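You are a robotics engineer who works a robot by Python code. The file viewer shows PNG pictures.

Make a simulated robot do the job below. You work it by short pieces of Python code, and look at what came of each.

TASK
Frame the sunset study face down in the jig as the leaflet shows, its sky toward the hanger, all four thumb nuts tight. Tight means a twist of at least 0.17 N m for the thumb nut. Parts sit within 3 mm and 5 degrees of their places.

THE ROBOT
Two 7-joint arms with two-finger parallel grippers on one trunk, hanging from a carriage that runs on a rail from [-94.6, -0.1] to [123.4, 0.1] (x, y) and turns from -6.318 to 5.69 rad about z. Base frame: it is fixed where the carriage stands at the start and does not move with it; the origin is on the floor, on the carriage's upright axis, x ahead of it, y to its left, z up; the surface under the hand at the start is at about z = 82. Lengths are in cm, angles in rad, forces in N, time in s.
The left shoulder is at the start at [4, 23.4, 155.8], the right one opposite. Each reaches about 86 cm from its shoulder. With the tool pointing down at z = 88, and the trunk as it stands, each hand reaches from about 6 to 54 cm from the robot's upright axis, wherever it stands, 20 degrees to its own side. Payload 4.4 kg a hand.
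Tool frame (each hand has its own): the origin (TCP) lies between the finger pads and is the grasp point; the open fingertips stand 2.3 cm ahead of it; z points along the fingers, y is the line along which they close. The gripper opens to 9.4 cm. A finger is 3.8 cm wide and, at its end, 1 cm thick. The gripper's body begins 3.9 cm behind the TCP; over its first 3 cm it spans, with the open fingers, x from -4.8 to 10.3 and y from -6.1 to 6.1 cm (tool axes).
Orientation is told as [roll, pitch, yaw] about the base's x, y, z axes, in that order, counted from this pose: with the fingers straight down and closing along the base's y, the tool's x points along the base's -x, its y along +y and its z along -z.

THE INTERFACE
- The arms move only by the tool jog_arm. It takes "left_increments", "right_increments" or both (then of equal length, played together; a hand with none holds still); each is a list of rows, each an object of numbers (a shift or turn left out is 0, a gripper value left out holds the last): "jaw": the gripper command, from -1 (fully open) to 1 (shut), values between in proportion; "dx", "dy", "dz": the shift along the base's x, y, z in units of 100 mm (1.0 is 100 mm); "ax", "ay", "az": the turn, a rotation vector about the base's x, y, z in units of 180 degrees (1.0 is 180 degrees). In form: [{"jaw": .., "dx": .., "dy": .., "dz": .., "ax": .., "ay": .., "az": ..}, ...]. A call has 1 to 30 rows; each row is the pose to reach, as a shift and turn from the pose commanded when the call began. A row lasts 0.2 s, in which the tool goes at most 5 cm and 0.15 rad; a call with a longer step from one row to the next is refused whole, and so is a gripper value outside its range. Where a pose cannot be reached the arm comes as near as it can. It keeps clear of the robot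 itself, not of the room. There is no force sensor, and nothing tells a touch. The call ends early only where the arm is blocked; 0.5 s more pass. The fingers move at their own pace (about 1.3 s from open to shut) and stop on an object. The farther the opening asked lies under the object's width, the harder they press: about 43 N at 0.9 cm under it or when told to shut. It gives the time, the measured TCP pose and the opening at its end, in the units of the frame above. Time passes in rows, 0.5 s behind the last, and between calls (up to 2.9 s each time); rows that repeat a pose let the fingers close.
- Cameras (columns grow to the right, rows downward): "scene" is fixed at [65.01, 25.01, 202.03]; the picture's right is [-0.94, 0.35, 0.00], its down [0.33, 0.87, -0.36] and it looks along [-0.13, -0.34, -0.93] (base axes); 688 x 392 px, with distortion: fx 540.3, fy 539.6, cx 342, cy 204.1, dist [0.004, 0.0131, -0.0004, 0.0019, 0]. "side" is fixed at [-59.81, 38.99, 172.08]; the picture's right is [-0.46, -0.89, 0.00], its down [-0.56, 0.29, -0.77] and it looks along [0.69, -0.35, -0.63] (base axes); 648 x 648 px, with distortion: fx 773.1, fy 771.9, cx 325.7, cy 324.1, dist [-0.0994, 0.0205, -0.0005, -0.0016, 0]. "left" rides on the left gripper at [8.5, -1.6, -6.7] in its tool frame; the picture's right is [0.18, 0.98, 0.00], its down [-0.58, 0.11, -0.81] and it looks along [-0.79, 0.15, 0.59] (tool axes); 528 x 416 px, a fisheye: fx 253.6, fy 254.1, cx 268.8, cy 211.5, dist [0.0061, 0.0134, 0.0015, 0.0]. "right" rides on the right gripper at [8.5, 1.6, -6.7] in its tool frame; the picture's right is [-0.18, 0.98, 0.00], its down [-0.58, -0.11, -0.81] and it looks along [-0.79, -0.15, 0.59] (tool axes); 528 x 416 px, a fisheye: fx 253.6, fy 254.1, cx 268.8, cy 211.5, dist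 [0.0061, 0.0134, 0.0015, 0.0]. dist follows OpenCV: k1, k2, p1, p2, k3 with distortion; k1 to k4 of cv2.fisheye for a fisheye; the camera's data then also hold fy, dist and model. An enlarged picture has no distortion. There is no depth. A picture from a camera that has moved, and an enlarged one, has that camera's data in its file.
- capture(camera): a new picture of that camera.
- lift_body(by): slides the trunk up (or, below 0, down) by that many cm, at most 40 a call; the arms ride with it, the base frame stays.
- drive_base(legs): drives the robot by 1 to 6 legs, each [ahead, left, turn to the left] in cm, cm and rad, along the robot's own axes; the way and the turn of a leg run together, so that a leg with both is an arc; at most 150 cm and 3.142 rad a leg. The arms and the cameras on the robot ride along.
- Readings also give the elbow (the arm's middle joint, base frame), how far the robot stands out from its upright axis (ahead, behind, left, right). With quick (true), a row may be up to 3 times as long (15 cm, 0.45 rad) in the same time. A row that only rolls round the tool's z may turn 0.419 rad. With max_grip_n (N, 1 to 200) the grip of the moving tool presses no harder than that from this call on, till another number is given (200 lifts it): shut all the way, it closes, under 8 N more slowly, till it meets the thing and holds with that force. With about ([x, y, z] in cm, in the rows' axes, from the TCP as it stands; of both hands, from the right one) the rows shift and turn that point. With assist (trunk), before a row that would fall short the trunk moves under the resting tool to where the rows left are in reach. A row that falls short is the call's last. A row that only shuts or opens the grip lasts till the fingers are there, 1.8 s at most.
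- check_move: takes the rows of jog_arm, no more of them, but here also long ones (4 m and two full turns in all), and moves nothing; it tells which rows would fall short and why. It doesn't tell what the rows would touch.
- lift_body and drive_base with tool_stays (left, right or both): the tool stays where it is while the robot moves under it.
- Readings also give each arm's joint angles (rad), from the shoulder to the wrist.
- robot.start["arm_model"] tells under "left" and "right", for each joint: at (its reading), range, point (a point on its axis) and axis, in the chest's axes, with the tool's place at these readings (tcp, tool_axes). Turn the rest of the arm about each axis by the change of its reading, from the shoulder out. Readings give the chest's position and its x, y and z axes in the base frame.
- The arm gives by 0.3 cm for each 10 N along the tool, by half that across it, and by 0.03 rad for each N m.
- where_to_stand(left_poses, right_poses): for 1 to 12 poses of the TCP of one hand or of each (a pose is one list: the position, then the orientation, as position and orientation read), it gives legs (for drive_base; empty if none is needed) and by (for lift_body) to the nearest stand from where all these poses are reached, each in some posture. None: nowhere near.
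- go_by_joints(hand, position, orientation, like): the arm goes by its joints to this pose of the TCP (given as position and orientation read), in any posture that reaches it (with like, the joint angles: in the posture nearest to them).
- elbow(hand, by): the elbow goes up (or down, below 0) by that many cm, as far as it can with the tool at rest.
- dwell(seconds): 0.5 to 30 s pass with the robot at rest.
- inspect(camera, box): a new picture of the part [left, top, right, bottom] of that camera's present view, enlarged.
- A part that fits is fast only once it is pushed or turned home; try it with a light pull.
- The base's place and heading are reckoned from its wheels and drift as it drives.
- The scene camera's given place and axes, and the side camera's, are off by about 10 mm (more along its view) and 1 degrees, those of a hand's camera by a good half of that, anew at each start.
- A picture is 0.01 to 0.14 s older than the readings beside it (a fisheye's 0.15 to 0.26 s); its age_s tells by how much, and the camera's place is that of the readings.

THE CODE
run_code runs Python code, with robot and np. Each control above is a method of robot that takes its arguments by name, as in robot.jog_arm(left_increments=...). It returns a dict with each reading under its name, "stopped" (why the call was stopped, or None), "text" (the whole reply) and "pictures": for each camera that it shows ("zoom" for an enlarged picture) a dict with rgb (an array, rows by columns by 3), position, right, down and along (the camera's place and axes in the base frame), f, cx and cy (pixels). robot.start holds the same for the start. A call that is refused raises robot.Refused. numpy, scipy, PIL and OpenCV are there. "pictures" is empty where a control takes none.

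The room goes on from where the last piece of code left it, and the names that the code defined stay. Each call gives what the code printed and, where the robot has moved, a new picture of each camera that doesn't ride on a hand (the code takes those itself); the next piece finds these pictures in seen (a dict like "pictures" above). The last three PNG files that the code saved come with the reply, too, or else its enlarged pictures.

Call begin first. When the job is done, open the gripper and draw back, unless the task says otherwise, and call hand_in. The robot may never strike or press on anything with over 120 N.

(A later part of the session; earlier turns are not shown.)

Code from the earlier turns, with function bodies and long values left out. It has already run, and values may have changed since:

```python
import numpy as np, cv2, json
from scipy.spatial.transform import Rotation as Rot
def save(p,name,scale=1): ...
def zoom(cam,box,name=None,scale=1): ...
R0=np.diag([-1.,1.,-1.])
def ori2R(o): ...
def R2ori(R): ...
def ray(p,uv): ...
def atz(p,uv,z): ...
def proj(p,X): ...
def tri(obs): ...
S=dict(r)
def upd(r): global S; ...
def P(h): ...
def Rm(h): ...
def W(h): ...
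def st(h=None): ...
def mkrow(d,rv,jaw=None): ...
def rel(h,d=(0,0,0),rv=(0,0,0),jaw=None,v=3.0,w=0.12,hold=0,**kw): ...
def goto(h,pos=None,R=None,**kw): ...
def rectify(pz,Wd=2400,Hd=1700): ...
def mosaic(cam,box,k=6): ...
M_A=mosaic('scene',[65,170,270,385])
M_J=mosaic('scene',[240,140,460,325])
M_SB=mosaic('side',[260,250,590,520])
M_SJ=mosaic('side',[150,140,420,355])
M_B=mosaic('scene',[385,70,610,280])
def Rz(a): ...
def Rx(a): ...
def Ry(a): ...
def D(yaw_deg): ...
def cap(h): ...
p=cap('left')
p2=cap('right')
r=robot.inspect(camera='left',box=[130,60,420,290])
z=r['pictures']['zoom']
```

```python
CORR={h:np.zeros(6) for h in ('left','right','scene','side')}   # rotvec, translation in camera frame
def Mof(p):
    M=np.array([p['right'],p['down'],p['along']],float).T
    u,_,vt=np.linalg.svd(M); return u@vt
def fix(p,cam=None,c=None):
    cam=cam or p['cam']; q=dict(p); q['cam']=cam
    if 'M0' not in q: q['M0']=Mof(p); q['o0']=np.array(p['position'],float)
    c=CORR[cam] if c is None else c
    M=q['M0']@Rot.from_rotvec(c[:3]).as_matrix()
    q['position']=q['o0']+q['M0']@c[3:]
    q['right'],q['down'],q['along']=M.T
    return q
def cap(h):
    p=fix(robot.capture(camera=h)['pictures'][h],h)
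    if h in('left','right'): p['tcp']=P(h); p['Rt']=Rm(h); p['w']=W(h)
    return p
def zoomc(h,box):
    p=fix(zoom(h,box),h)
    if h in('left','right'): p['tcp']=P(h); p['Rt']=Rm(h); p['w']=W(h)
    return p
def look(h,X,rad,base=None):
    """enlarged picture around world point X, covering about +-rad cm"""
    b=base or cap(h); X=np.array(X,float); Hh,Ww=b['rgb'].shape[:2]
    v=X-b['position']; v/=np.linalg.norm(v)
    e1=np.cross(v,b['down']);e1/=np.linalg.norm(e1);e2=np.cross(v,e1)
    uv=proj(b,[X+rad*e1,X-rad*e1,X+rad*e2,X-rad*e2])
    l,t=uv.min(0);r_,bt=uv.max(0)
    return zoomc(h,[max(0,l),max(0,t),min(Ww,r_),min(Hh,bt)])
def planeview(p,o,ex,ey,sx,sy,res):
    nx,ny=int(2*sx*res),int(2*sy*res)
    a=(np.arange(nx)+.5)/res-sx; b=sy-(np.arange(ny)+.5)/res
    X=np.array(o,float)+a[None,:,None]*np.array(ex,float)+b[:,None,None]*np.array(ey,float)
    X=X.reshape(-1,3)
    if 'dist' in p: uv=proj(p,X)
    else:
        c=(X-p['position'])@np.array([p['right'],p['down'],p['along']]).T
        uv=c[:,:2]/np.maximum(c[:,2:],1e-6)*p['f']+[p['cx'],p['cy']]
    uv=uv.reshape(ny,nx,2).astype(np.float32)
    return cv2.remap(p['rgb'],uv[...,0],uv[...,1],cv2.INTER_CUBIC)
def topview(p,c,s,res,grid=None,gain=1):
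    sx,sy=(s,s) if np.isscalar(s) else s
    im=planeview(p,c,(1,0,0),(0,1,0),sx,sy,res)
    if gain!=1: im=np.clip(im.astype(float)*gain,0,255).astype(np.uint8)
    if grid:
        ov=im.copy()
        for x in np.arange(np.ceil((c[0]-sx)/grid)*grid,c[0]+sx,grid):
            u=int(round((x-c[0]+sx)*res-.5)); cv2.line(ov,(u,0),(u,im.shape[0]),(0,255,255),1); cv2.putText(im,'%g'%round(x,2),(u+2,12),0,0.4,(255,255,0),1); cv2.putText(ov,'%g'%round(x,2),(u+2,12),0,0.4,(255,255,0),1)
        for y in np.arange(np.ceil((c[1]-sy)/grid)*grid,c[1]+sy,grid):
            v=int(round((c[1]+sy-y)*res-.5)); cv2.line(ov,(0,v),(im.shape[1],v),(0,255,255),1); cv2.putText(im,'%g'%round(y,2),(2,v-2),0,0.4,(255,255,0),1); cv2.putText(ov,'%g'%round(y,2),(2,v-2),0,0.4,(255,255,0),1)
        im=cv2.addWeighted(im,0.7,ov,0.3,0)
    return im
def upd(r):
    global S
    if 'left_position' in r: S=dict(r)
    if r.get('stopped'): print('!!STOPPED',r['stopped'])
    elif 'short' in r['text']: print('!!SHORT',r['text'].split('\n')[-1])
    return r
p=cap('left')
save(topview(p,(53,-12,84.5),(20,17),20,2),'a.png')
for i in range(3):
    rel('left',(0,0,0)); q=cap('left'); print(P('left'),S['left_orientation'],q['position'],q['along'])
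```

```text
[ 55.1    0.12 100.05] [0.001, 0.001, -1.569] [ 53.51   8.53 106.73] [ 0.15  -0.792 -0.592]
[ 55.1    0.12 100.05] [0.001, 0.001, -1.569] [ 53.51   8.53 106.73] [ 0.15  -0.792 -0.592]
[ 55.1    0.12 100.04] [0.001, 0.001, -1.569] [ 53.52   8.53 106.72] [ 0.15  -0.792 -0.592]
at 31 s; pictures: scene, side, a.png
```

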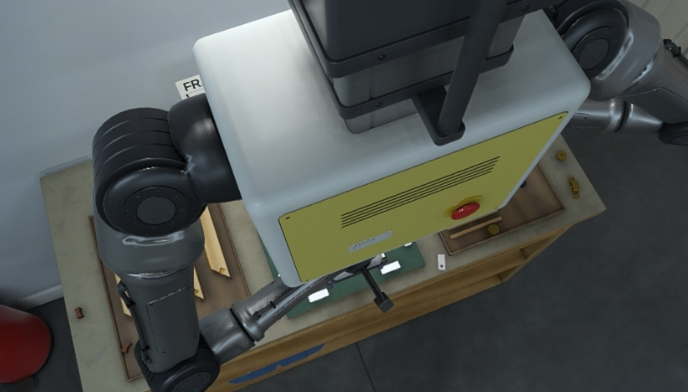

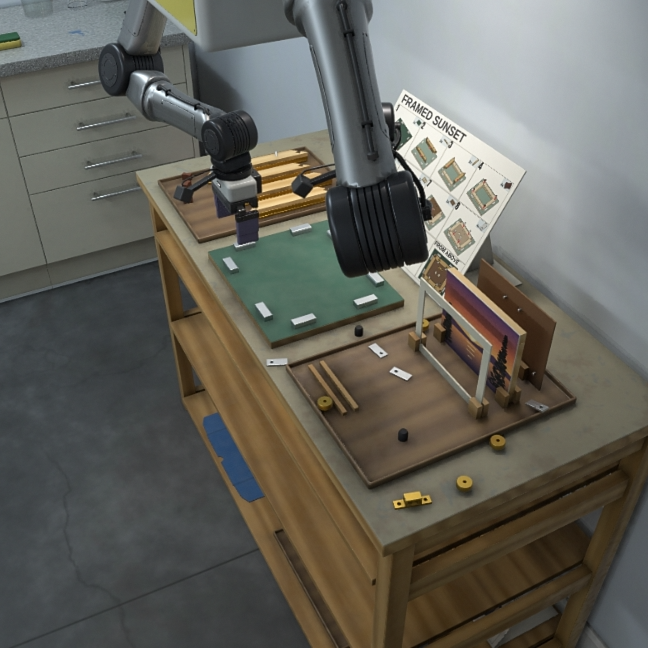

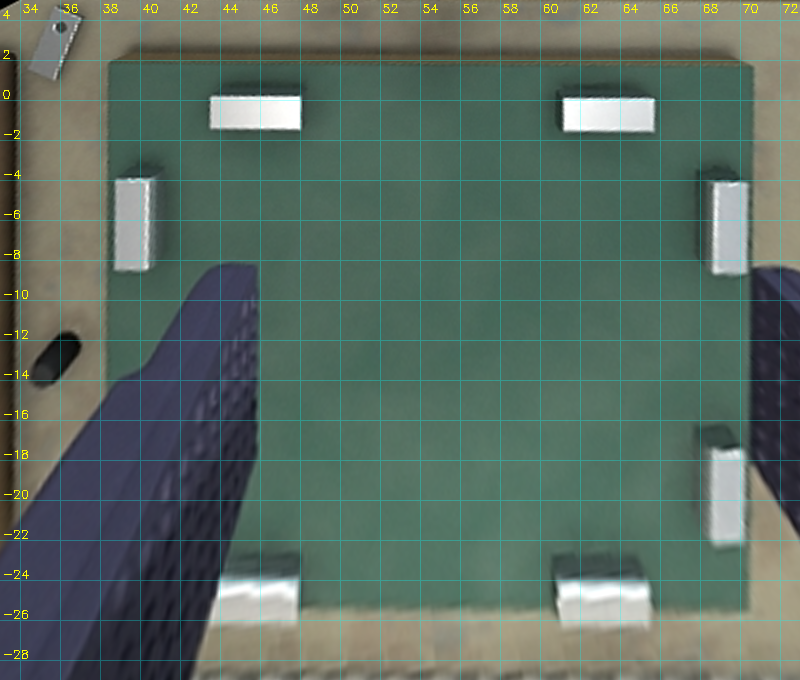

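```python
def settle(t=0.5): return upd(robot.dwell(seconds=t))
def jawfor(w): return float(np.clip(1-2*w/9.42,-1,1))
def grip(h,w,n=2,**kw):
    j=jawfor(w)
    return upd(robot.jog_arm(**{h+'_increments':[{'jaw':j}]*n},**kw))
goto('right',(15,-14,112),D(-90)); st('right')
grip('left',0.0,max_grip_n=15); print(W('left'))
BL=np.array([[46,-0.3],[63,-0.4],[40.1,-5.7],[68.8,-5.9],[40,-18.6],[68.7,-18.8],[46,-24],[62.9,-24.1]])
CAL={'left':[],'right':[]}
def collect(h):
    settle(); b=cap(h); zs={}
    for i,c in enumerate(BL):
        X=np.r_[c,85.3]; u,v=proj(b,X)[0]
        if 25<u<503 and 15<v<255 and np.hypot(u-268,v-211)<270:
            try: zs[i]=look(h,X,3.6,b)
            except Exception as e: print('x',i,e)
    CAL[h].append((b,zs)); print(len(CAL[h]),P(h),S[h+'_orientation'],list(zs),S[h+'_joint angles'],S[h+'_elbow'])
def Dt(yaw,pitch=0,roll=0):
    # pitch>0: camera looks further down (fingers swing toward the camera side)
    return Rz(np.radians(yaw))@Ry(np.radians(pitch))@Rx(np.radians(roll))@R0
for pos,o in [((55,0,100),(-90,0,0)),((55,-5,93),(-90,0,0)),((62,-6,95),(-135,0,0)),((66,-12,96),(-180,0,0))]:
    goto('left',pos,Dt(*o)); collect('left')
save(np.hstack([CAL['left'][1][0]['rgb'],CAL['left'][3][0]['rgb']]),'a.png')
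```

```text
right [ 15.14 -14.11 112.  ] [ 0.001  0.    -1.569] w 9.41 elb [-8.29, -4.64, 148.91] q [-0.588, 1.543, -0.578, 2.454, 0.496, -0.969, 1.248]
 base [52.09, 0.19, -1.569] out [27.1, 15.1, 41.1, 68.0] chest [52.38, 0.04, 152.59] t 32.2
1.0
1 [ 55.01   0.06 100.04] [0.0, 0.001, -1.568] [0, 1, 2, 3, 4, 5, 6, 7] [-0.368, 0.37, -1.286, 2.04, -0.255, -1.585, 1.297] [86.65, 8.2, 119.26]
2 [54.94 -5.03 92.93] [0.0, 0.001, -1.568] [0, 1, 2, 3, 4, 5, 6, 7] [-0.26, 0.33, -1.218, 1.812, -0.136, -1.417, 1.258] [85.06, 4.18, 117.39]
3 [62.15 -6.14 94.91] [0.0, -0.001, -2.357] [0, 1, 2, 3, 4, 5, 6, 7] [-0.056, 0.572, -1.442, 1.984, 0.012, -1.407, 0.675] [93.5, -2.56, 119.44]
4 [ 65.91 -11.95  96.26] [-0.003, -0.001, 3.139] [0, 1, 2, 3, 4, 5, 6, 7] [0.25, 0.682, -1.639, 2.04, 0.216, -1.351, 0.0] [97.03, -11.33, 122.66]
at 45 s; pictures: scene, side, a.png
```

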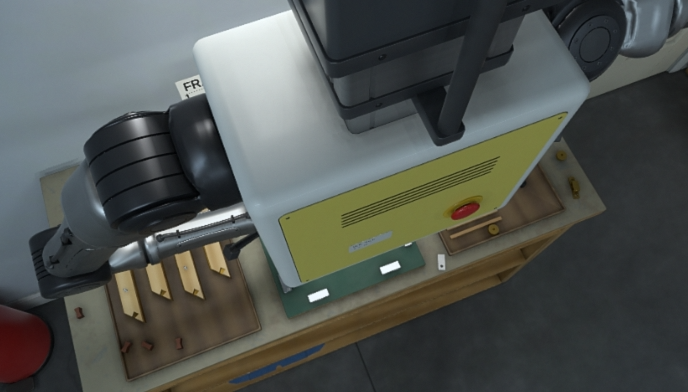

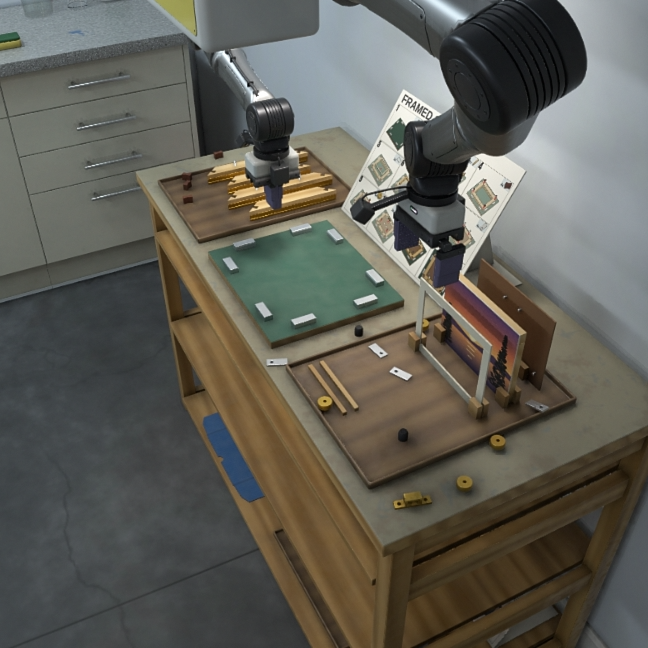

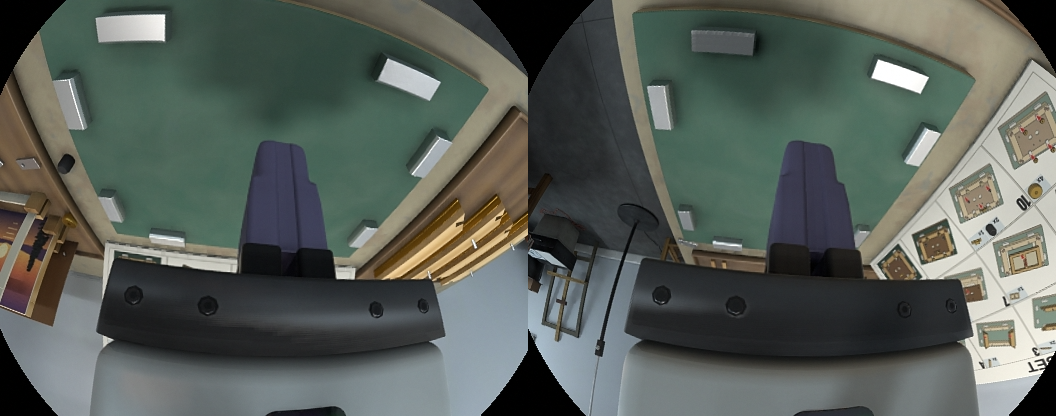

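```python
for pos,o in [((62,-17,94),(-225,0,0)),((55,-18,94),(-270,0,0)),((56,-12,96),(-225,25,0)),((58,-12,94),(-180,30,0)),((58,-10,97),(-180,0,20)),((56,-8,97),(-135,-15,0)),
              ((54,-10,95),(-90,30,0)),((54,-4,97),(-90,5,-25)),((54,-4,97),(-90,5,20)),((48,-6,94),(-45,0,0)),((47,-12,94),(-15,0,0)),((55,-5,93),(-90,0,0))]:
    goto('left',pos,Dt(*o)); collect('left')
goto('left',(88,-12,104),D(-90)); st()
```

```text
5 [ 61.88 -16.96  93.75] [-0.002, 0.002, 2.356] [1, 3, 4, 6, 7] [0.511, 0.522, -1.845, 1.874, 0.38, -1.269, -0.653] [91.99, -19.55, 122.28]
6 [ 55.1  -17.94  94.12] [0.002, 0.001, 1.574] [0, 1, 2, 3, 4, 5, 6] [0.693, 0.293, -2.044, 1.778, 0.517, -1.237, -1.236] [84.1, -26.36, 123.46]
7 [ 55.97 -12.02  96.11] [0.002, 0.431, 2.354] [1, 3, 4, 6] [0.396, 0.23, -1.95, 1.796, 0.098, -1.831, -0.456] [81.78, -17.09, 118.06]
8 [ 58.24 -11.97  93.82] [-0.005, 0.527, 3.137] [1, 5, 7] [0.204, 0.237, -1.604, 1.648, 0.202, -1.934, -0.003] [81.49, -11.66, 116.24]
9 [57.7  -9.92 97.09] [0.346, 0.0, -3.134] [0, 2, 4, 6, 7] [0.182, 0.456, -1.766, 1.967, -0.248, -1.552, 0.192] [89.7, -9.6, 118.23]
10 [55.96 -8.12 96.88] [0.006, -0.262, -2.361] [0, 2, 4, 5, 6, 7] [-0.026, 0.504, -1.504, 1.991, -0.178, -1.295, 0.756] [91.32, -3.36, 118.3]
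11 [ 54.09 -10.07  94.98] [-0.003, 0.52, -1.573] [0, 1, 2, 3, 4] [-0.082, 0.241, -1.054, 1.716, 0.503, -1.717, 1.075] [82.0, -2.62, 115.6]
12 [53.93 -3.86 97.17] [-0.437, 0.091, -1.565] [0, 1, 2, 3, 4, 6] [-0.365, 0.464, -1.093, 1.991, 0.154, -1.063, 1.094] [89.92, 7.05, 119.97]
13 [54.12 -3.91 96.92] [0.35, 0.089, -1.57] [0, 1, 2, 3, 4, 5, 7] [-0.295, 0.162, -1.192, 1.787, -0.265, -1.887, 1.173] [78.66, 5.9, 116.8]
14 [48.04 -6.19 93.93] [0.002, 0.0, -0.793] [0, 1, 3, 4, 6] [-0.44, 0.049, -0.974, 1.707, -0.337, -1.422, 1.765] [74.97, 10.53, 117.93]
15 [ 46.94 -12.05  94.15] [-0.003, -0.005, -0.257] [0, 1, 3, 4, 5, 6, 7] [-0.449, -0.106, -0.775, 1.665, -0.393, -1.414, 2.079] [69.62, 10.11, 118.22]
16 [55.05 -4.83 92.83] [0.002, 0.0, -1.564] [0, 1, 2, 3, 4, 5, 6] [-0.3, 0.321, -1.173, 1.812, -0.159, -1.405, 1.218] [84.99, 5.78, 117.55]
left [ 88.13 -12.22 104.07] [-0.004  0.    -1.573] w 0.0 elb [111.3, -1.29, 140.62] q [-0.389, 1.302, -0.846, 2.265, 0.377, -0.986, 1.166]
right [ 15.12 -14.09 111.99] [-0.001  0.    -1.569] w 9.41 elb [-8.47, -4.51, 148.85] q [-0.588, 1.541, -0.578, 2.454, 0.496, -0.972, 1.246]
 base [52.09, 0.19, -1.569] out [27.1, 9.4, 66.6, 68.0] chest [52.33, 0.07, 152.59] t 77.5
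at 77 s; pictures: scene, side, 282_zoom.png, 283_zoom.png, 284_zoom.png
```

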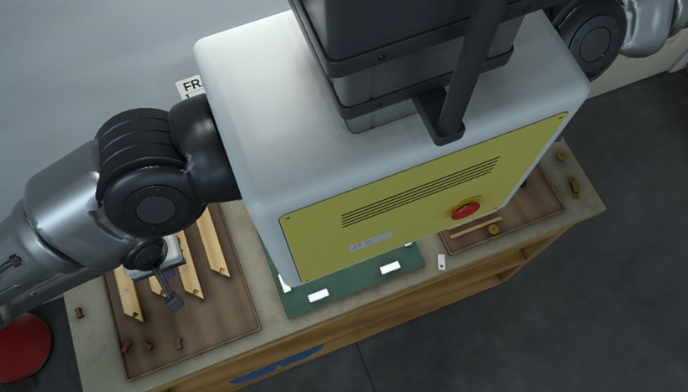

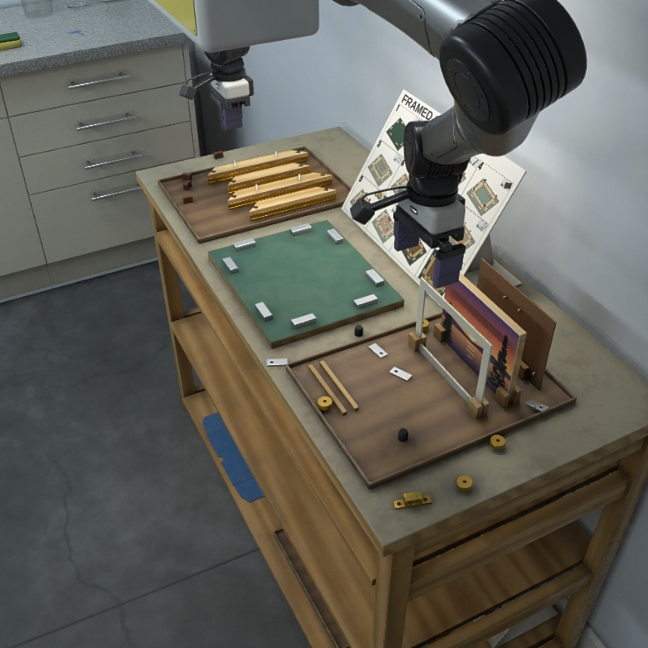

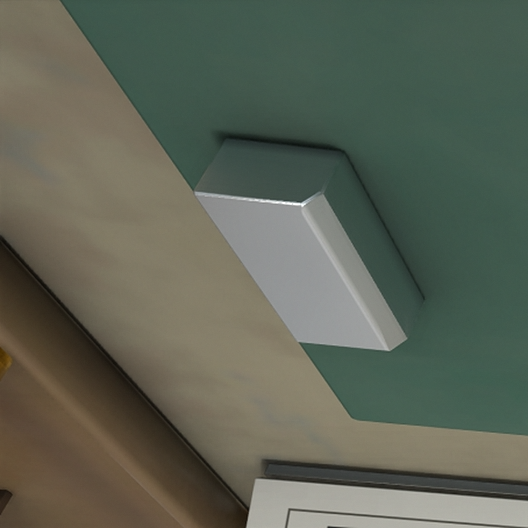

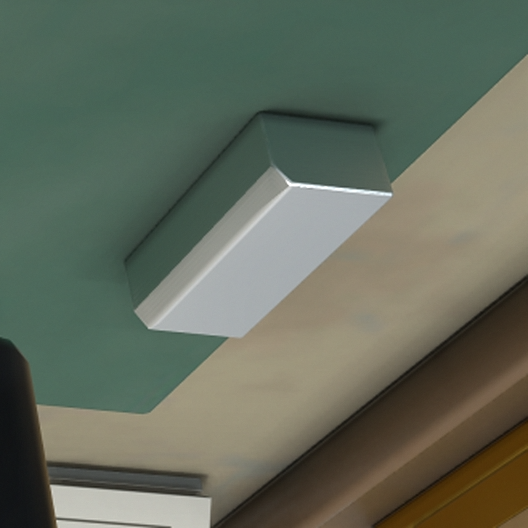

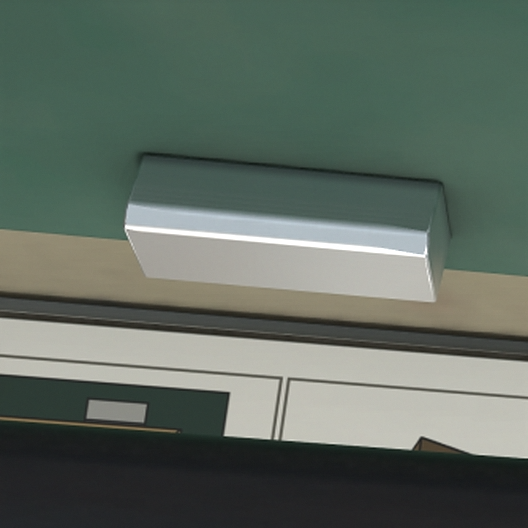

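```python
grip('right',0.0,max_grip_n=15)
goto('right',(30,-5,106),D(-90)); goto('right',(45,0,104),D(-90))
for pos,o in [((55,0,100),(-90,0,0)),((55,-5,93),(-90,0,0)),((62,-6,95),(-135,0,0)),((63,-12,96),(-180,0,0)),((60,-17,94),(-225,0,0)),((55,-18,94),(-270,0,0)),((56,-12,96),(-225,25,0)),((58,-12,94),(-180,30,0)),((58,-10,97),(-180,0,20)),((56,-8,97),(-135,-15,0)),
              ((54,-10,95),(-90,30,0)),((54,-4,97),(-90,5,-25)),((54,-4,97),(-90,5,20)),((48,-6,94),(-45,0,0)),((47,-12,94),(-15,0,0)),((55,-5,93),(-90,0,0))]:
    goto('right',(107-pos[0],pos[1],pos[2]),Dt(-180-o[0],o[1],-o[2])); collect('right')
goto('right',(42,0,104),D(-90)); goto('right',(18,-2,104),D(-90)); st()
tiles=[]
for b,zs in CAL['left'][:6]:
    tiles.append(np.hstack([topview(zs[i],np.r_[BL[i],85.3],3.2,22) if i in zs else np.zeros((140,140,3),np.uint8) for i in range(8)]))
save(np.vstack(tiles),'a.png')
```

```text
1 [51.96 -0.12 99.98] [-0.002, 0.002, -1.569] [0, 1, 2, 3, 4, 5, 6, 7] [-0.51, 0.257, -1.133, 2.002, -0.354, -1.555, 1.122] [22.05, 12.79, 119.92]
2 [52.13 -4.8  93.16] [0.006, -0.001, -1.568] [0, 1, 2, 3, 4, 5, 6, 7] [-0.391, 0.218, -1.065, 1.773, -0.241, -1.395, 1.103] [23.38, 8.9, 117.63]
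3 [44.95 -6.16 94.85] [-0.007, 0.005, -0.79] [0, 1, 2, 3, 4, 5, 6] [-0.199, 0.478, -1.265, 1.95, -0.056, -1.443, 0.529] [14.24, 2.05, 118.4]
4 [ 43.92 -11.96  95.92] [0.005, 0.003, 0.002] [0, 1, 2, 3, 4, 5, 6, 7] [0.11, 0.541, -1.466, 1.974, 0.169, -1.45, -0.113] [12.43, -7.83, 119.0]
5 [ 47.22 -17.1   94.09] [-0.002, -0.005, 0.783] [0, 1, 2, 5, 6, 7] [0.377, 0.44, -1.667, 1.822, 0.342, -1.358, -0.764] [15.77, -16.74, 119.73]
6 [ 52.01 -17.74  93.93] [0.007, 0.0, 1.569] [0, 1, 2, 3, 4, 5, 7] [0.569, 0.274, -1.888, 1.728, 0.475, -1.319, -1.356] [21.53, -23.05, 121.01]
7 [ 50.88 -12.37  95.96] [-0.007, 0.428, 0.787] [0, 2, 5, 6, 7] [0.295, 0.209, -1.824, 1.752, 0.0, -1.841, -0.578] [24.07, -14.07, 116.83]
8 [ 48.96 -11.85  93.91] [0.008, 0.532, 0.004] [0, 2, 4, 6] [0.093, 0.169, -1.464, 1.593, 0.051, -1.965, -0.131] [25.54, -7.61, 115.35]
9 [ 49.14 -10.05  97.19] [-0.351, -0.003, -0.003] [0, 1, 3, 5, 6, 7] [0.066, 0.412, -1.635, 1.936, -0.309, -1.543, 0.077] [17.0, -6.35, 117.35]
10 [50.93 -7.87 97.  ] [-0.001, -0.258, -0.782] [1, 3, 4, 5, 6, 7] [-0.157, 0.426, -1.358, 1.96, -0.215, -1.302, 0.618] [16.29, 1.0, 117.36]
11 [ 52.97 -10.07  94.91] [0.004, 0.517, -1.569] [0, 1, 2, 3, 5] [-0.19, 0.11, -0.908, 1.672, 0.33, -1.78, 0.939] [27.21, 1.53, 115.33]
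12 [53.01 -4.01 97.07] [0.437, 0.093, -1.567] [0, 1, 2, 3, 5, 7] [-0.476, 0.337, -0.951, 1.96, 0.131, -1.112, 0.923] [18.98, 10.86, 119.67]
13 [52.91 -3.82 96.95] [-0.351, 0.083, -1.574] [0, 1, 2, 4, 5, 6] [-0.408, 0.049, -1.072, 1.737, -0.436, -1.841, 1.045] [30.04, 9.47, 117.26]
14 [59.26 -6.19 94.02] [-0.001, 0.004, -2.351] [0, 2, 5, 6, 7] [-0.524, -0.079, -0.869, 1.655, -0.445, -1.37, 1.655] [33.97, 12.76, 119.35]
15 [ 59.84 -11.91  94.01] [-0.002, -0.003, -2.881] [0, 1, 2, 4, 6, 7] [-0.429, -0.145, -0.798, 1.607, -0.408, -1.41, 2.105] [36.58, 9.16, 118.56]
16 [51.91 -4.98 93.12] [-0.001, 0.0, -1.574] [0, 1, 2, 3, 4, 5, 6, 7] [-0.278, 0.269, -1.199, 1.778, -0.166, -1.429, 1.236] [21.86, 4.99, 116.96]
left [ 88.14 -12.19 104.06] [-0.002  0.    -1.573] w 0.0 elb [111.33, -0.98, 140.64] q [-0.389, 1.297, -0.848, 2.262, 0.375, -0.99, 1.166]
right [ 18.13  -1.83 103.97] [ 0.002 -0.001 -1.567] w 0.01 elb [-6.44, 1.01, 141.57] q [-0.567, 1.312, -1.007, 2.307, -0.024, -0.953, 1.445]
 base [52.09, 0.19, -1.569] out [27.1, 9.8, 66.6, 66.5] chest [52.4, 0.06, 152.7] t 128.1
at 128 s; pictures: scene, side, a.png
```

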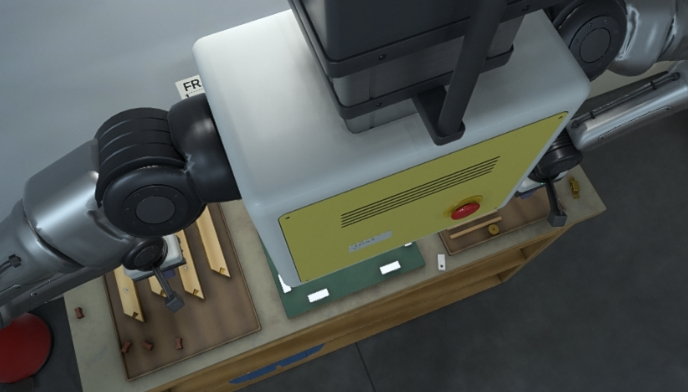

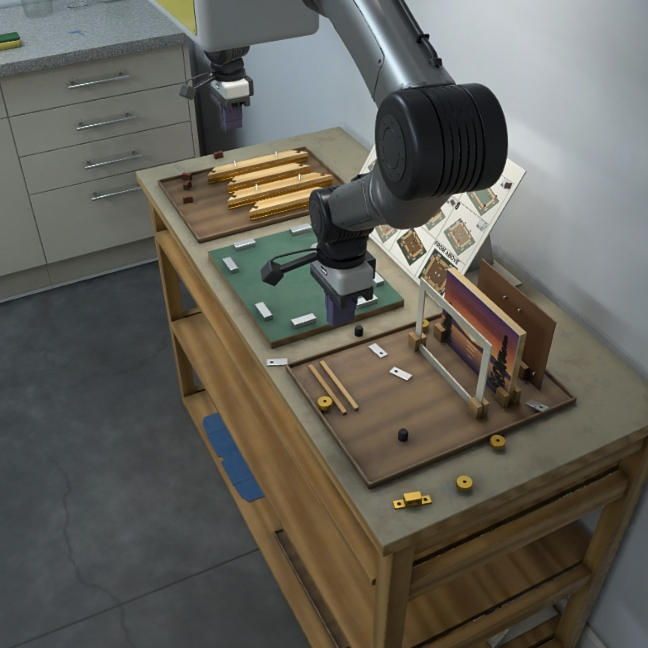

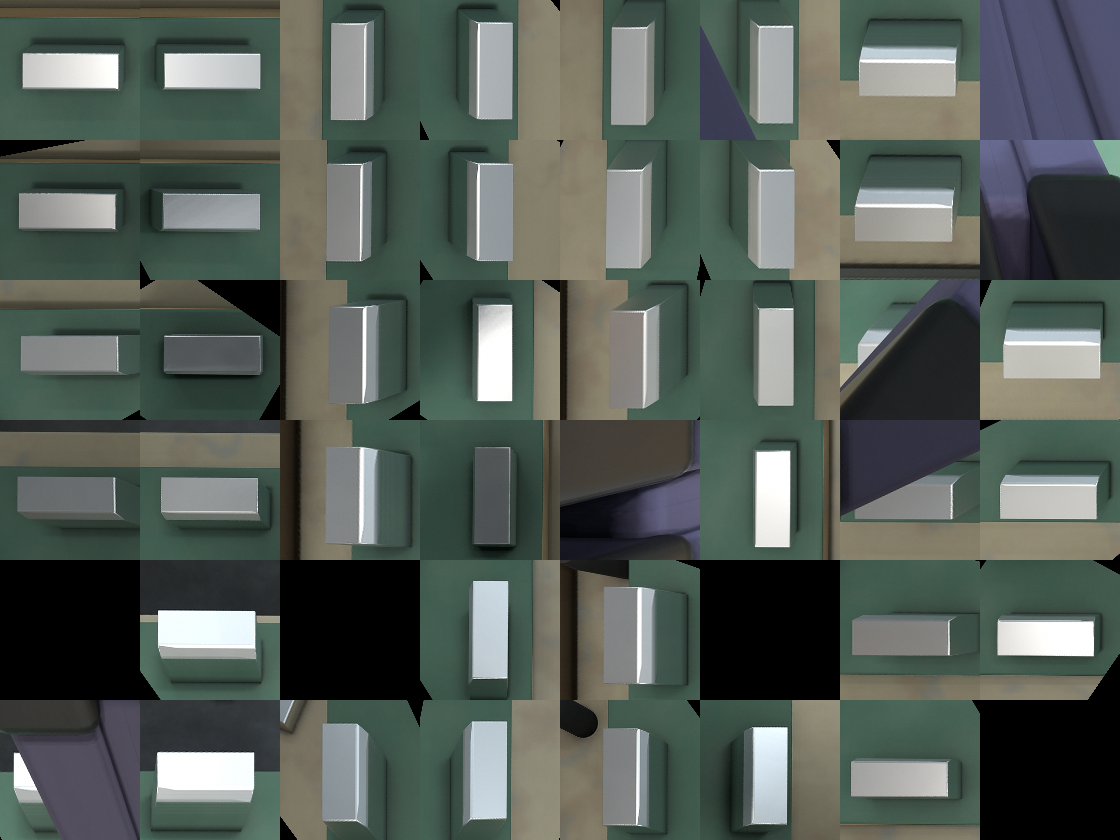

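```python
from scipy.optimize import least_squares
from scipy.ndimage import gaussian_filter, uniform_filter1d
OUT=np.array([[0,1],[0,1],[-1,0],[1,0],[-1,0],[1,0],[0,-1],[0,-1]],float)
BLc=BL.copy()+np.array([[0,0],[0.1,0],[-0.1,0],[0.05,0],[0,0],[0.1,0],[0,0],[0,0]])
def initcorners():
    C=np.zeros((8,2,3))
    for i in range(8):
        v=OUT[i];u=np.array([v[1],-v[0]])
        for k,s in enumerate((-1,1)): C[i,k]=np.r_[BLc[i]+0.85*v+s*2.2*u,85.3]
    return C
BC=initcorners()
def detect(p,i,C,rng):
    v=np.r_[OUT[i],0];u=np.array([v[1],-v[0],0]); o=C[i].mean(0); res=60; sx,sy=3.3,2.4
    im=planeview(p,o,u,v,sx,sy,res).astype(np.float32)
    im=np.sqrt(im+5)
    gx=np.linalg.norm(gaussian_filter(im,(1.5,1.5,0),order=(0,1,0)),axis=2); gy=np.linalg.norm(gaussian_filter(im,(1.5,1.5,0),order=(1,0,0)),axis=2)
    cx,cy=int(sx*res),int(sy*res); L=int(round(np.linalg.norm(C[i,1]-C[i,0])/2*res)); Hh=int(1.4*res); n=int(rng*res)
    Gy=uniform_filter1d(np.minimum(gy,0.6),2*L-10,axis=1); Gx=uniform_filter1d(np.minimum(gx,0.6),Hh-6,axis=0)
    Gx=gaussian_filter(Gx,(0,1.5));Gy=gaussian_filter(Gy,(1.5,0))
    # interior should be flat
    Gi=uniform_filter1d(uniform_filter1d(gx+gy,2*L-24,axis=1),Hh-20,axis=0)
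    sc_=Gy[cy-n:cy+n+1,cx-n:cx+n+1]+Gx[cy+Hh//2-n:cy+Hh//2+n+1,cx-L-n:cx-L+n+1]+Gx[cy+Hh//2-n:cy+Hh//2+n+1,cx+L-n:cx+L+n+1]-12*Gi[cy+Hh//2-n:cy+Hh//2+n+1,cx-n:cx+n+1]
    a,b=np.unravel_index(sc_.argmax(),sc_.shape); y0=cy-n+a;x0=cx-n+b
    def peak(prof):
        k=prof.argmax()
        if k==0 or k==len(prof)-1: return None
        lo=max(0,k-4);w=np.maximum(prof[lo:k+5]-0.4*prof[k],0); return (w*np.arange(lo,lo+len(w))).sum()/w.sum(),prof[k]
    out=[]
    for k,s in enumerate((-1,1)):
        xs=x0+s*L
        py=peak(gy[y0-8:y0+9,xs-s*45-30:xs-s*45+30].mean(1)); px=peak(gx[y0+8:y0+60,xs-8:xs+9].mean(0))
        if py is None or px is None or min(py[1],px[1])<0.13: out.append(None); continue
        X=o+u*((xs-8+px[0]+.5)/res-sx)+v*(sy-(y0-8+py[0]+.5)/res)
        d=X-p['position']; out.append(Mof(p).T@d/np.linalg.norm(d))
    return out
def gather(rng):
    obs=[]
    for hi,h in enumerate(('left','right')):
        for j,(b,zs) in enumerate(CAL[h]):
            for i,z in zs.items():
                for k,d in enumerate(detect(fix(z),i,BC,rng)):
                    if d is not None: obs.append((hi,j,i,k,d,z['M0'],z['o0']))
    return obs
def solve(obs,perpose=False,sp=0.07,sr=0.002):
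    global BC,DP
    hi=np.array([o[0] for o in obs]);jj=np.array([o[1] for o in obs]);ii=np.array([o[2]*2+o[3] for o in obs])
    d=np.array([o[4] for o in obs]);M0=np.array([o[5] for o in obs]);o0=np.array([o[6] for o in obs])
    def f(x,raw=False):
        c=x[:12].reshape(2,6)[hi];X=x[12:60].reshape(16,3)[ii]
        M=M0@Rot.from_rotvec(c[:,:3]).as_matrix(); o=o0+np.einsum('nij,nj->ni',M0,c[:,3:])
        pr=[]
        if perpose:
            dp=x[60:].reshape(2,16,6); e=dp[hi,jj]; M=Rot.from_rotvec(e[:,:3]).as_matrix()@M; o=o+e[:,3:]
            pr=(dp/np.r_[[sr]*3,[sp]*3]).ravel()
        dw=np.einsum('nij,nj->ni',M,d); v=X-o; e=v-dw*(v*dw).sum(1)[:,None]
        if raw: return e
        return np.r_[e.ravel()/(0.02 if perpose else 0.08),pr]
    x0=np.r_[CORR['left'],CORR['right'],BC.ravel(),np.zeros(192 if perpose else 0)]
    s=least_squares(f,x0,loss='soft_l1',f_scale=1.5)
    CORR['left'],CORR['right']=s.x[:6],s.x[6:12];BC=s.x[12:60].reshape(8,2,3)
    e=np.linalg.norm(f(s.x,True),axis=1)
    print(len(obs),'med',np.median(e),'90%',np.percentile(e,90)); print(CORR['left'],CORR['right'])
    if perpose: DP=s.x[60:].reshape(2,16,6)
    return e,s
obs=gather(0.7); e,s=solve(obs); obs=gather(0.35); e,s=solve(obs)
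obs=[o for o,ee in zip(obs,e) if ee<0.35]; e,s=solve(obs,True); obs=[o for o,ee in zip(obs,e) if ee<0.08]; e,s=solve(obs,True)
print(BC.reshape(8,6)); print(DP.std(1)); print(DP[0][:,3:].T)
```

```text
240 med 0.06824302676294156 90% 0.13428144253357954
[ 0.001  0.004 -0.003 -0.211 -0.276  0.181] [-0.003 -0.002  0.     0.226  0.327 -0.192]
356 med 0.06384179471533052 90% 0.12880379796015587
[ 0.001  0.006 -0.005 -0.257 -0.31   0.193] [-0.008  0.     0.     0.201  0.224 -0.226]
355 med 0.006690571027167901 90% 0.01442876381349582
[ 0.002  0.006 -0.003 -0.272 -0.262  0.257] [-0.007 -0.001  0.001  0.237  0.27  -0.15 ]
351 med 0.00589586283523746 90% 0.012852520785675772
[ 0.001  0.006 -0.003 -0.274 -0.272  0.231] [-0.007 -0.001  0.001  0.235  0.266 -0.172]
[[ 43.654   0.385  85.013  48.027   0.396  85.005]
 [ 60.67    0.388  85.006  65.045   0.395  85.013]
 [ 39.106  -8.048  85.001  39.104  -3.657  85.006]
 [ 69.591  -3.643  85.009  69.594  -8.03   85.01 ]
 [ 39.124 -21.062  85.012  39.11  -16.679  84.996]
 [ 69.611 -16.658  84.998  69.599 -21.046  85.017]
 [ 48.043 -25.11   85.003  43.667 -25.101  85.016]
 [ 65.06  -25.093  85.015  60.681 -25.103  85.005]]
[[0.001 0.    0.001 0.058 0.055 0.034]
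 [0.001 0.    0.001 0.037 0.04  0.059]]
[[-0.008  0.142 -0.028 -0.033 -0.02   0.034  0.014  0.003  0.057 -0.001 -0.119  0.088  0.     0.007 -0.063 -0.021]
 [-0.008 -0.017 -0.006  0.112 -0.007  0.113 -0.048  0.045  0.038  0.043 -0.054  0.049 -0.04   0.078  0.113  0.015]
 [ 0.003 -0.06   0.01   0.015 -0.024 -0.042 -0.045 -0.06   0.036  0.02   0.005 -0.019  0.061  0.028 -0.013  0.016]]
at 128 s; pictures: none, as the robot has not moved
```

```python
HE={}
for h in ('left','right'):
    A=np.array([b['Rt'].T@(b['o0']-b['tcp']) for b,_ in CAL[h]]); Rr=Rot.from_matrix([b['Rt'].T@b['M0'] for b,_ in CAL[h]])
    print(h,A.mean(0),A.std(0),(Rr*Rr.mean().inv()).as_rotvec().std(0))
    HE[h]=(Rr.mean().as_matrix(),A.mean(0))
def toolcam(p):
    """the same picture, with its camera given in the tool frame"""
    h=p['cam']; q={k:v for k,v in p.items()}; q['M0'],q['o0']=HE[h]; return fix(q)
# fixed cameras
def resect(p,obs2,sp=1.0,sr=0.017):
    X=np.array([o[0] for o in obs2]);d=np.array([o[1] for o in obs2])
    def f(c):
        q=fix(p,c=c); dw=d@Mof(q).T; v=X-q['position']; e=v-dw*(v*dw).sum(1)[:,None]
        return np.r_[e.ravel()/0.02,c[:3]/sr,c[3:]/sp]
    s=least_squares(f,np.zeros(6),loss='soft_l1'); return s.x,np.linalg.norm(f(s.x)[:-6].reshape(-1,3),axis=1)*0.02
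for cam,Mq,pts in (('scene',M_J,[(2,1,(984,521)),(3,0,(229,810)),(5,1,(118,501)),(6,1,(707,183)),(0,0,(963,764))]),('side',M_SJ,[(2,1,(875,1120)),(3,0,(506,631)),(5,1,(958,511)),(6,1,(1413,858)),(0,0,(694,1074))])):
    q=fix(Mq,cam); o2=[(BC[i,k],Mof(q).T@ray(q,uv)[0]) for i,k,uv in pts]
    CORR[cam],e=resect(q,o2); print(cam,CORR[cam],e)
    q=fix(q); o2=[(BC[i,k],d) for i in range(8) for k,d in enumerate(detect(q,i,BC,0.25)) if d is not None]
    CORR[cam],e=resect(q,o2); print(cam,CORR[cam],e)
M_A=fix(M_A,'scene');M_J=fix(M_J,'scene');M_B=fix(M_B,'scene');M_SB=fix(M_SB,'side');M_SJ=fix(M_SJ,'side')
print('jig corner',tri([(M_J,(1113,745)),(M_SJ,(734,1227))]),tri([(M_J,(52,405)),(M_SJ,(1072,490))]))
print('stud top',tri([(M_A,(719,585)),(M_SJ,(647,275))]),'rail tip',tri([(M_A,(996,650)),(M_SJ,(604,441))]))
grip('left',9.42); settle()
z1=toolcam(zoomc('left',[330,130,460,290])); z2=toolcam(zoomc('left',[70,110,200,280]))
def gridv(p,o,ex,ey,sx,sy,res,g=1,gain=1):
    im=np.clip(planeview(p,o,ex,ey,sx,sy,res)*float(gain),0,255).astype(np.uint8); ov=im.copy()
    a0=np.dot(o,ex);b0=np.dot(o,ey)
    for x in np.arange(np.ceil((a0-sx)/g)*g,a0+sx,g):
        u=int(round((x-a0+sx)*res-.5)); cv2.line(ov,(u,0),(u,im.shape[0]),(0,255,255),1)
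        for I in (im,ov): cv2.putText(I,'%g'%round(x,2),(u+2,12),0,0.4,(255,255,0),1)
    for y in np.arange(np.ceil((b0-sy)/g)*g,b0+sy,g):
        v=int(round((b0+sy-y)*res-.5)); cv2.line(ov,(0,v),(im.shape[1],v),(0,255,255),1)
        for I in (im,ov): cv2.putText(I,'%g'%round(y,2),(2,v-2),0,0.4,(255,255,0),1)
    return cv2.addWeighted(im,0.7,ov,0.3,0)
save(np.hstack([gridv(z1,(0,4.71,0),(1,0,0),(0,0,-1),3.5,4,60,gain=1.8),gridv(z2,(0,-4.71,0),(1,0,0),(0,0,-1),3.5,4,60,gain=1.8)]),'a.png')
```

```text
left [ 8.453 -1.614 -6.728] [0.072 0.095 0.072] [0.001 0.001 0.001]
right [ 8.48  1.62 -6.67] [0.062 0.068 0.109] [0.001 0.001 0.001]
scene [ 0.002 -0.012  0.019  0.146 -0.321 -0.441] [4.187 4.129 0.099 0.04  0.064]
scene [ 0.002 -0.006  0.019 -0.675 -0.394 -0.083] [0.013 0.02  0.007 0.01  0.004 0.007 0.007 0.002 0.015 0.005 0.01  0.005 0.016 0.006 0.007 0.008]
side [ 0.008 -0.006 -0.007 -0.659  0.219 -2.272] [0.021 0.069 0.051 0.028 0.021]
side [ 0.006 -0.007 -0.003 -0.662 -0.036 -1.859] [0.02  0.013 0.022 0.012 0.013 0.002 0.009 0.011 0.006 0.015 0.014 0.004 0.016 0.021 0.002 0.012]
jig corner (array([37.906,  1.579, 83.731]), [np.float64(0.044072064077661774), np.float64(0.044072064077654356)]) (array([ 70.794, -26.294,  83.686]), [np.float64(0.04751288067159553), np.float64(0.047512880671593025)])
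stud top (array([ 88.17 , -16.81 ,  86.457]), [np.float64(0.057393831327583904), np.float64(0.05739383132758035)]) rail tip (array([ 79.526, -11.25 ,  85.145]), [np.float64(0.18495806425422867), np.float64(0.1849580642542259)])
at 130 s; pictures: scene, side, a.png
```

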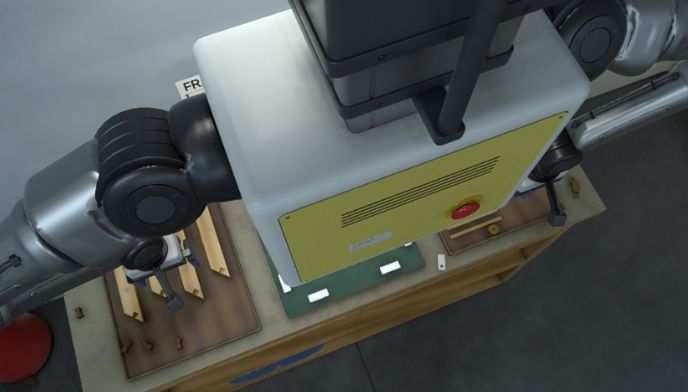

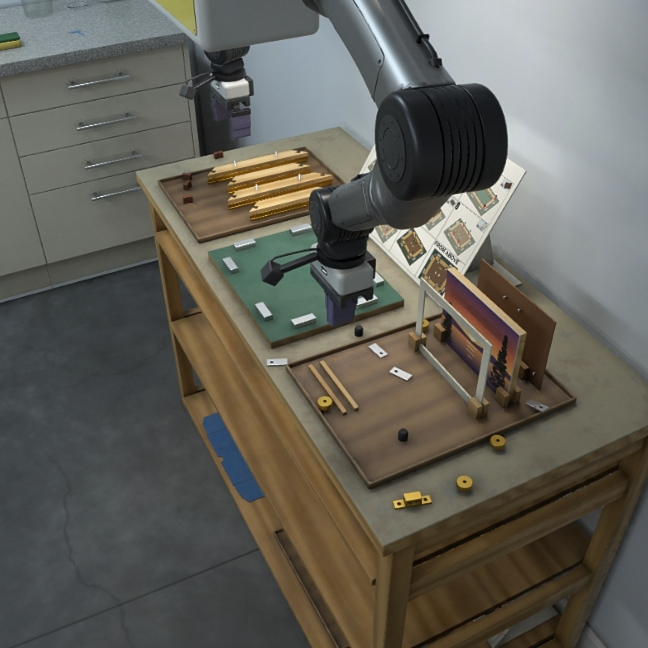

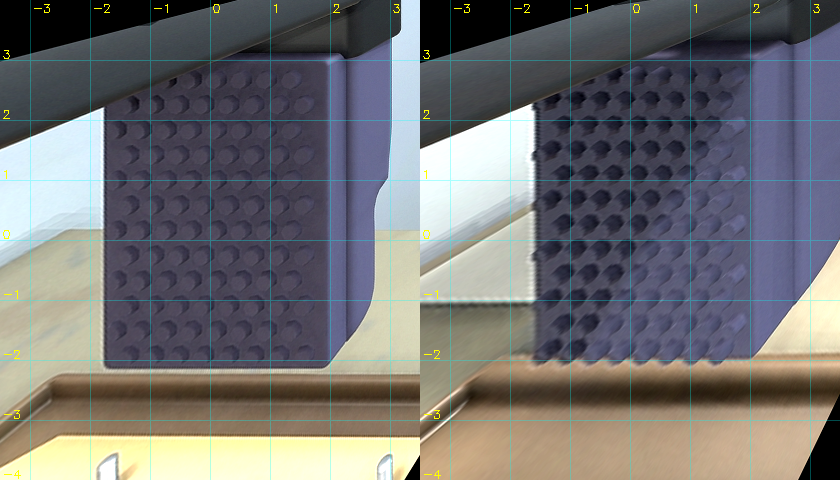

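```python
for uv in [(302,262),(236,366),(355,858),(476,913),(488,257),(425,361),(521,726),(642,783),(642,140),(581,243),(717,720),(838,777),(826,136),(768,238),(875,594),(996,650)]:
    print(atz(M_A,uv,85.15)[0],end=' ')
print()
print('tray floor',tri([(M_A,(1001,657)),(M_SJ,(611,497))]))
print('bumper top',tri([(M_J,(1019,345)),(M_SJ,(1263,1135))]),'clip hole',tri([(M_J,(1210,758)),(M_SB,(72,679))]), tri([(M_J,(1181,278)),(M_SB,(730,625))]))
print('keys',atz(M_A,[(77,854),(362,1062),(488,1052),(681,1043)],84.3))
goto('left',(84,-4,94),D(-90)); settle()
b=cap('left'); za=look('left',(81,-12.5,85),3.5,b); zb=look('left',(88,-9,85),3.5,b)
save(np.hstack([za['rgb'],zb['rgb']])[::-1,::-1],'a.png'); save(b['rgb'][::-1,::-1],'b.png')
```

```text
[100.075 -35.607  85.15 ] [103.377 -32.361  85.15 ] [103.397 -12.256  85.15 ] [99.787 -8.722 85.15 ] [ 93.305 -33.141  85.15 ] [ 96.58  -29.883  85.15 ] [ 96.614 -14.752  85.15 ] [ 93.017 -11.081  85.15 ] [ 86.48  -35.694  85.15 ] [ 89.8   -32.372  85.15 ] [ 89.853 -12.321  85.15 ] [86.302 -8.667 85.15 ] [ 79.706 -33.183  85.15 ] [ 82.987 -29.889  85.15 ] [ 83.117 -14.744  85.15 ] [ 79.553 -11.059  85.15 ] 
tray floor (array([ 79.755, -11.572,  82.59 ]), [np.float64(0.06163614941712785), np.float64(0.06163614941710812)])
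bumper top (array([ 34.586, -14.55 ,  83.715]), [np.float64(0.014589860086415928), np.float64(0.014589860086414946)]) clip hole (array([34.384,  3.073, 82.4  ]), [np.float64(0.014740683344824838), np.float64(0.01474068334481777)]) (array([ 27.209, -15.063,  82.931]), [np.float64(0.010818557882414927), np.float64(0.010818557882409935)])
keys [[113.106 -16.398  84.3  ]
 [105.087  -5.322  84.3  ]
 [100.815  -4.013  84.3  ]
 [ 94.319  -1.792  84.3  ]]
at 132 s; pictures: scene, side, a.png, b.png
```

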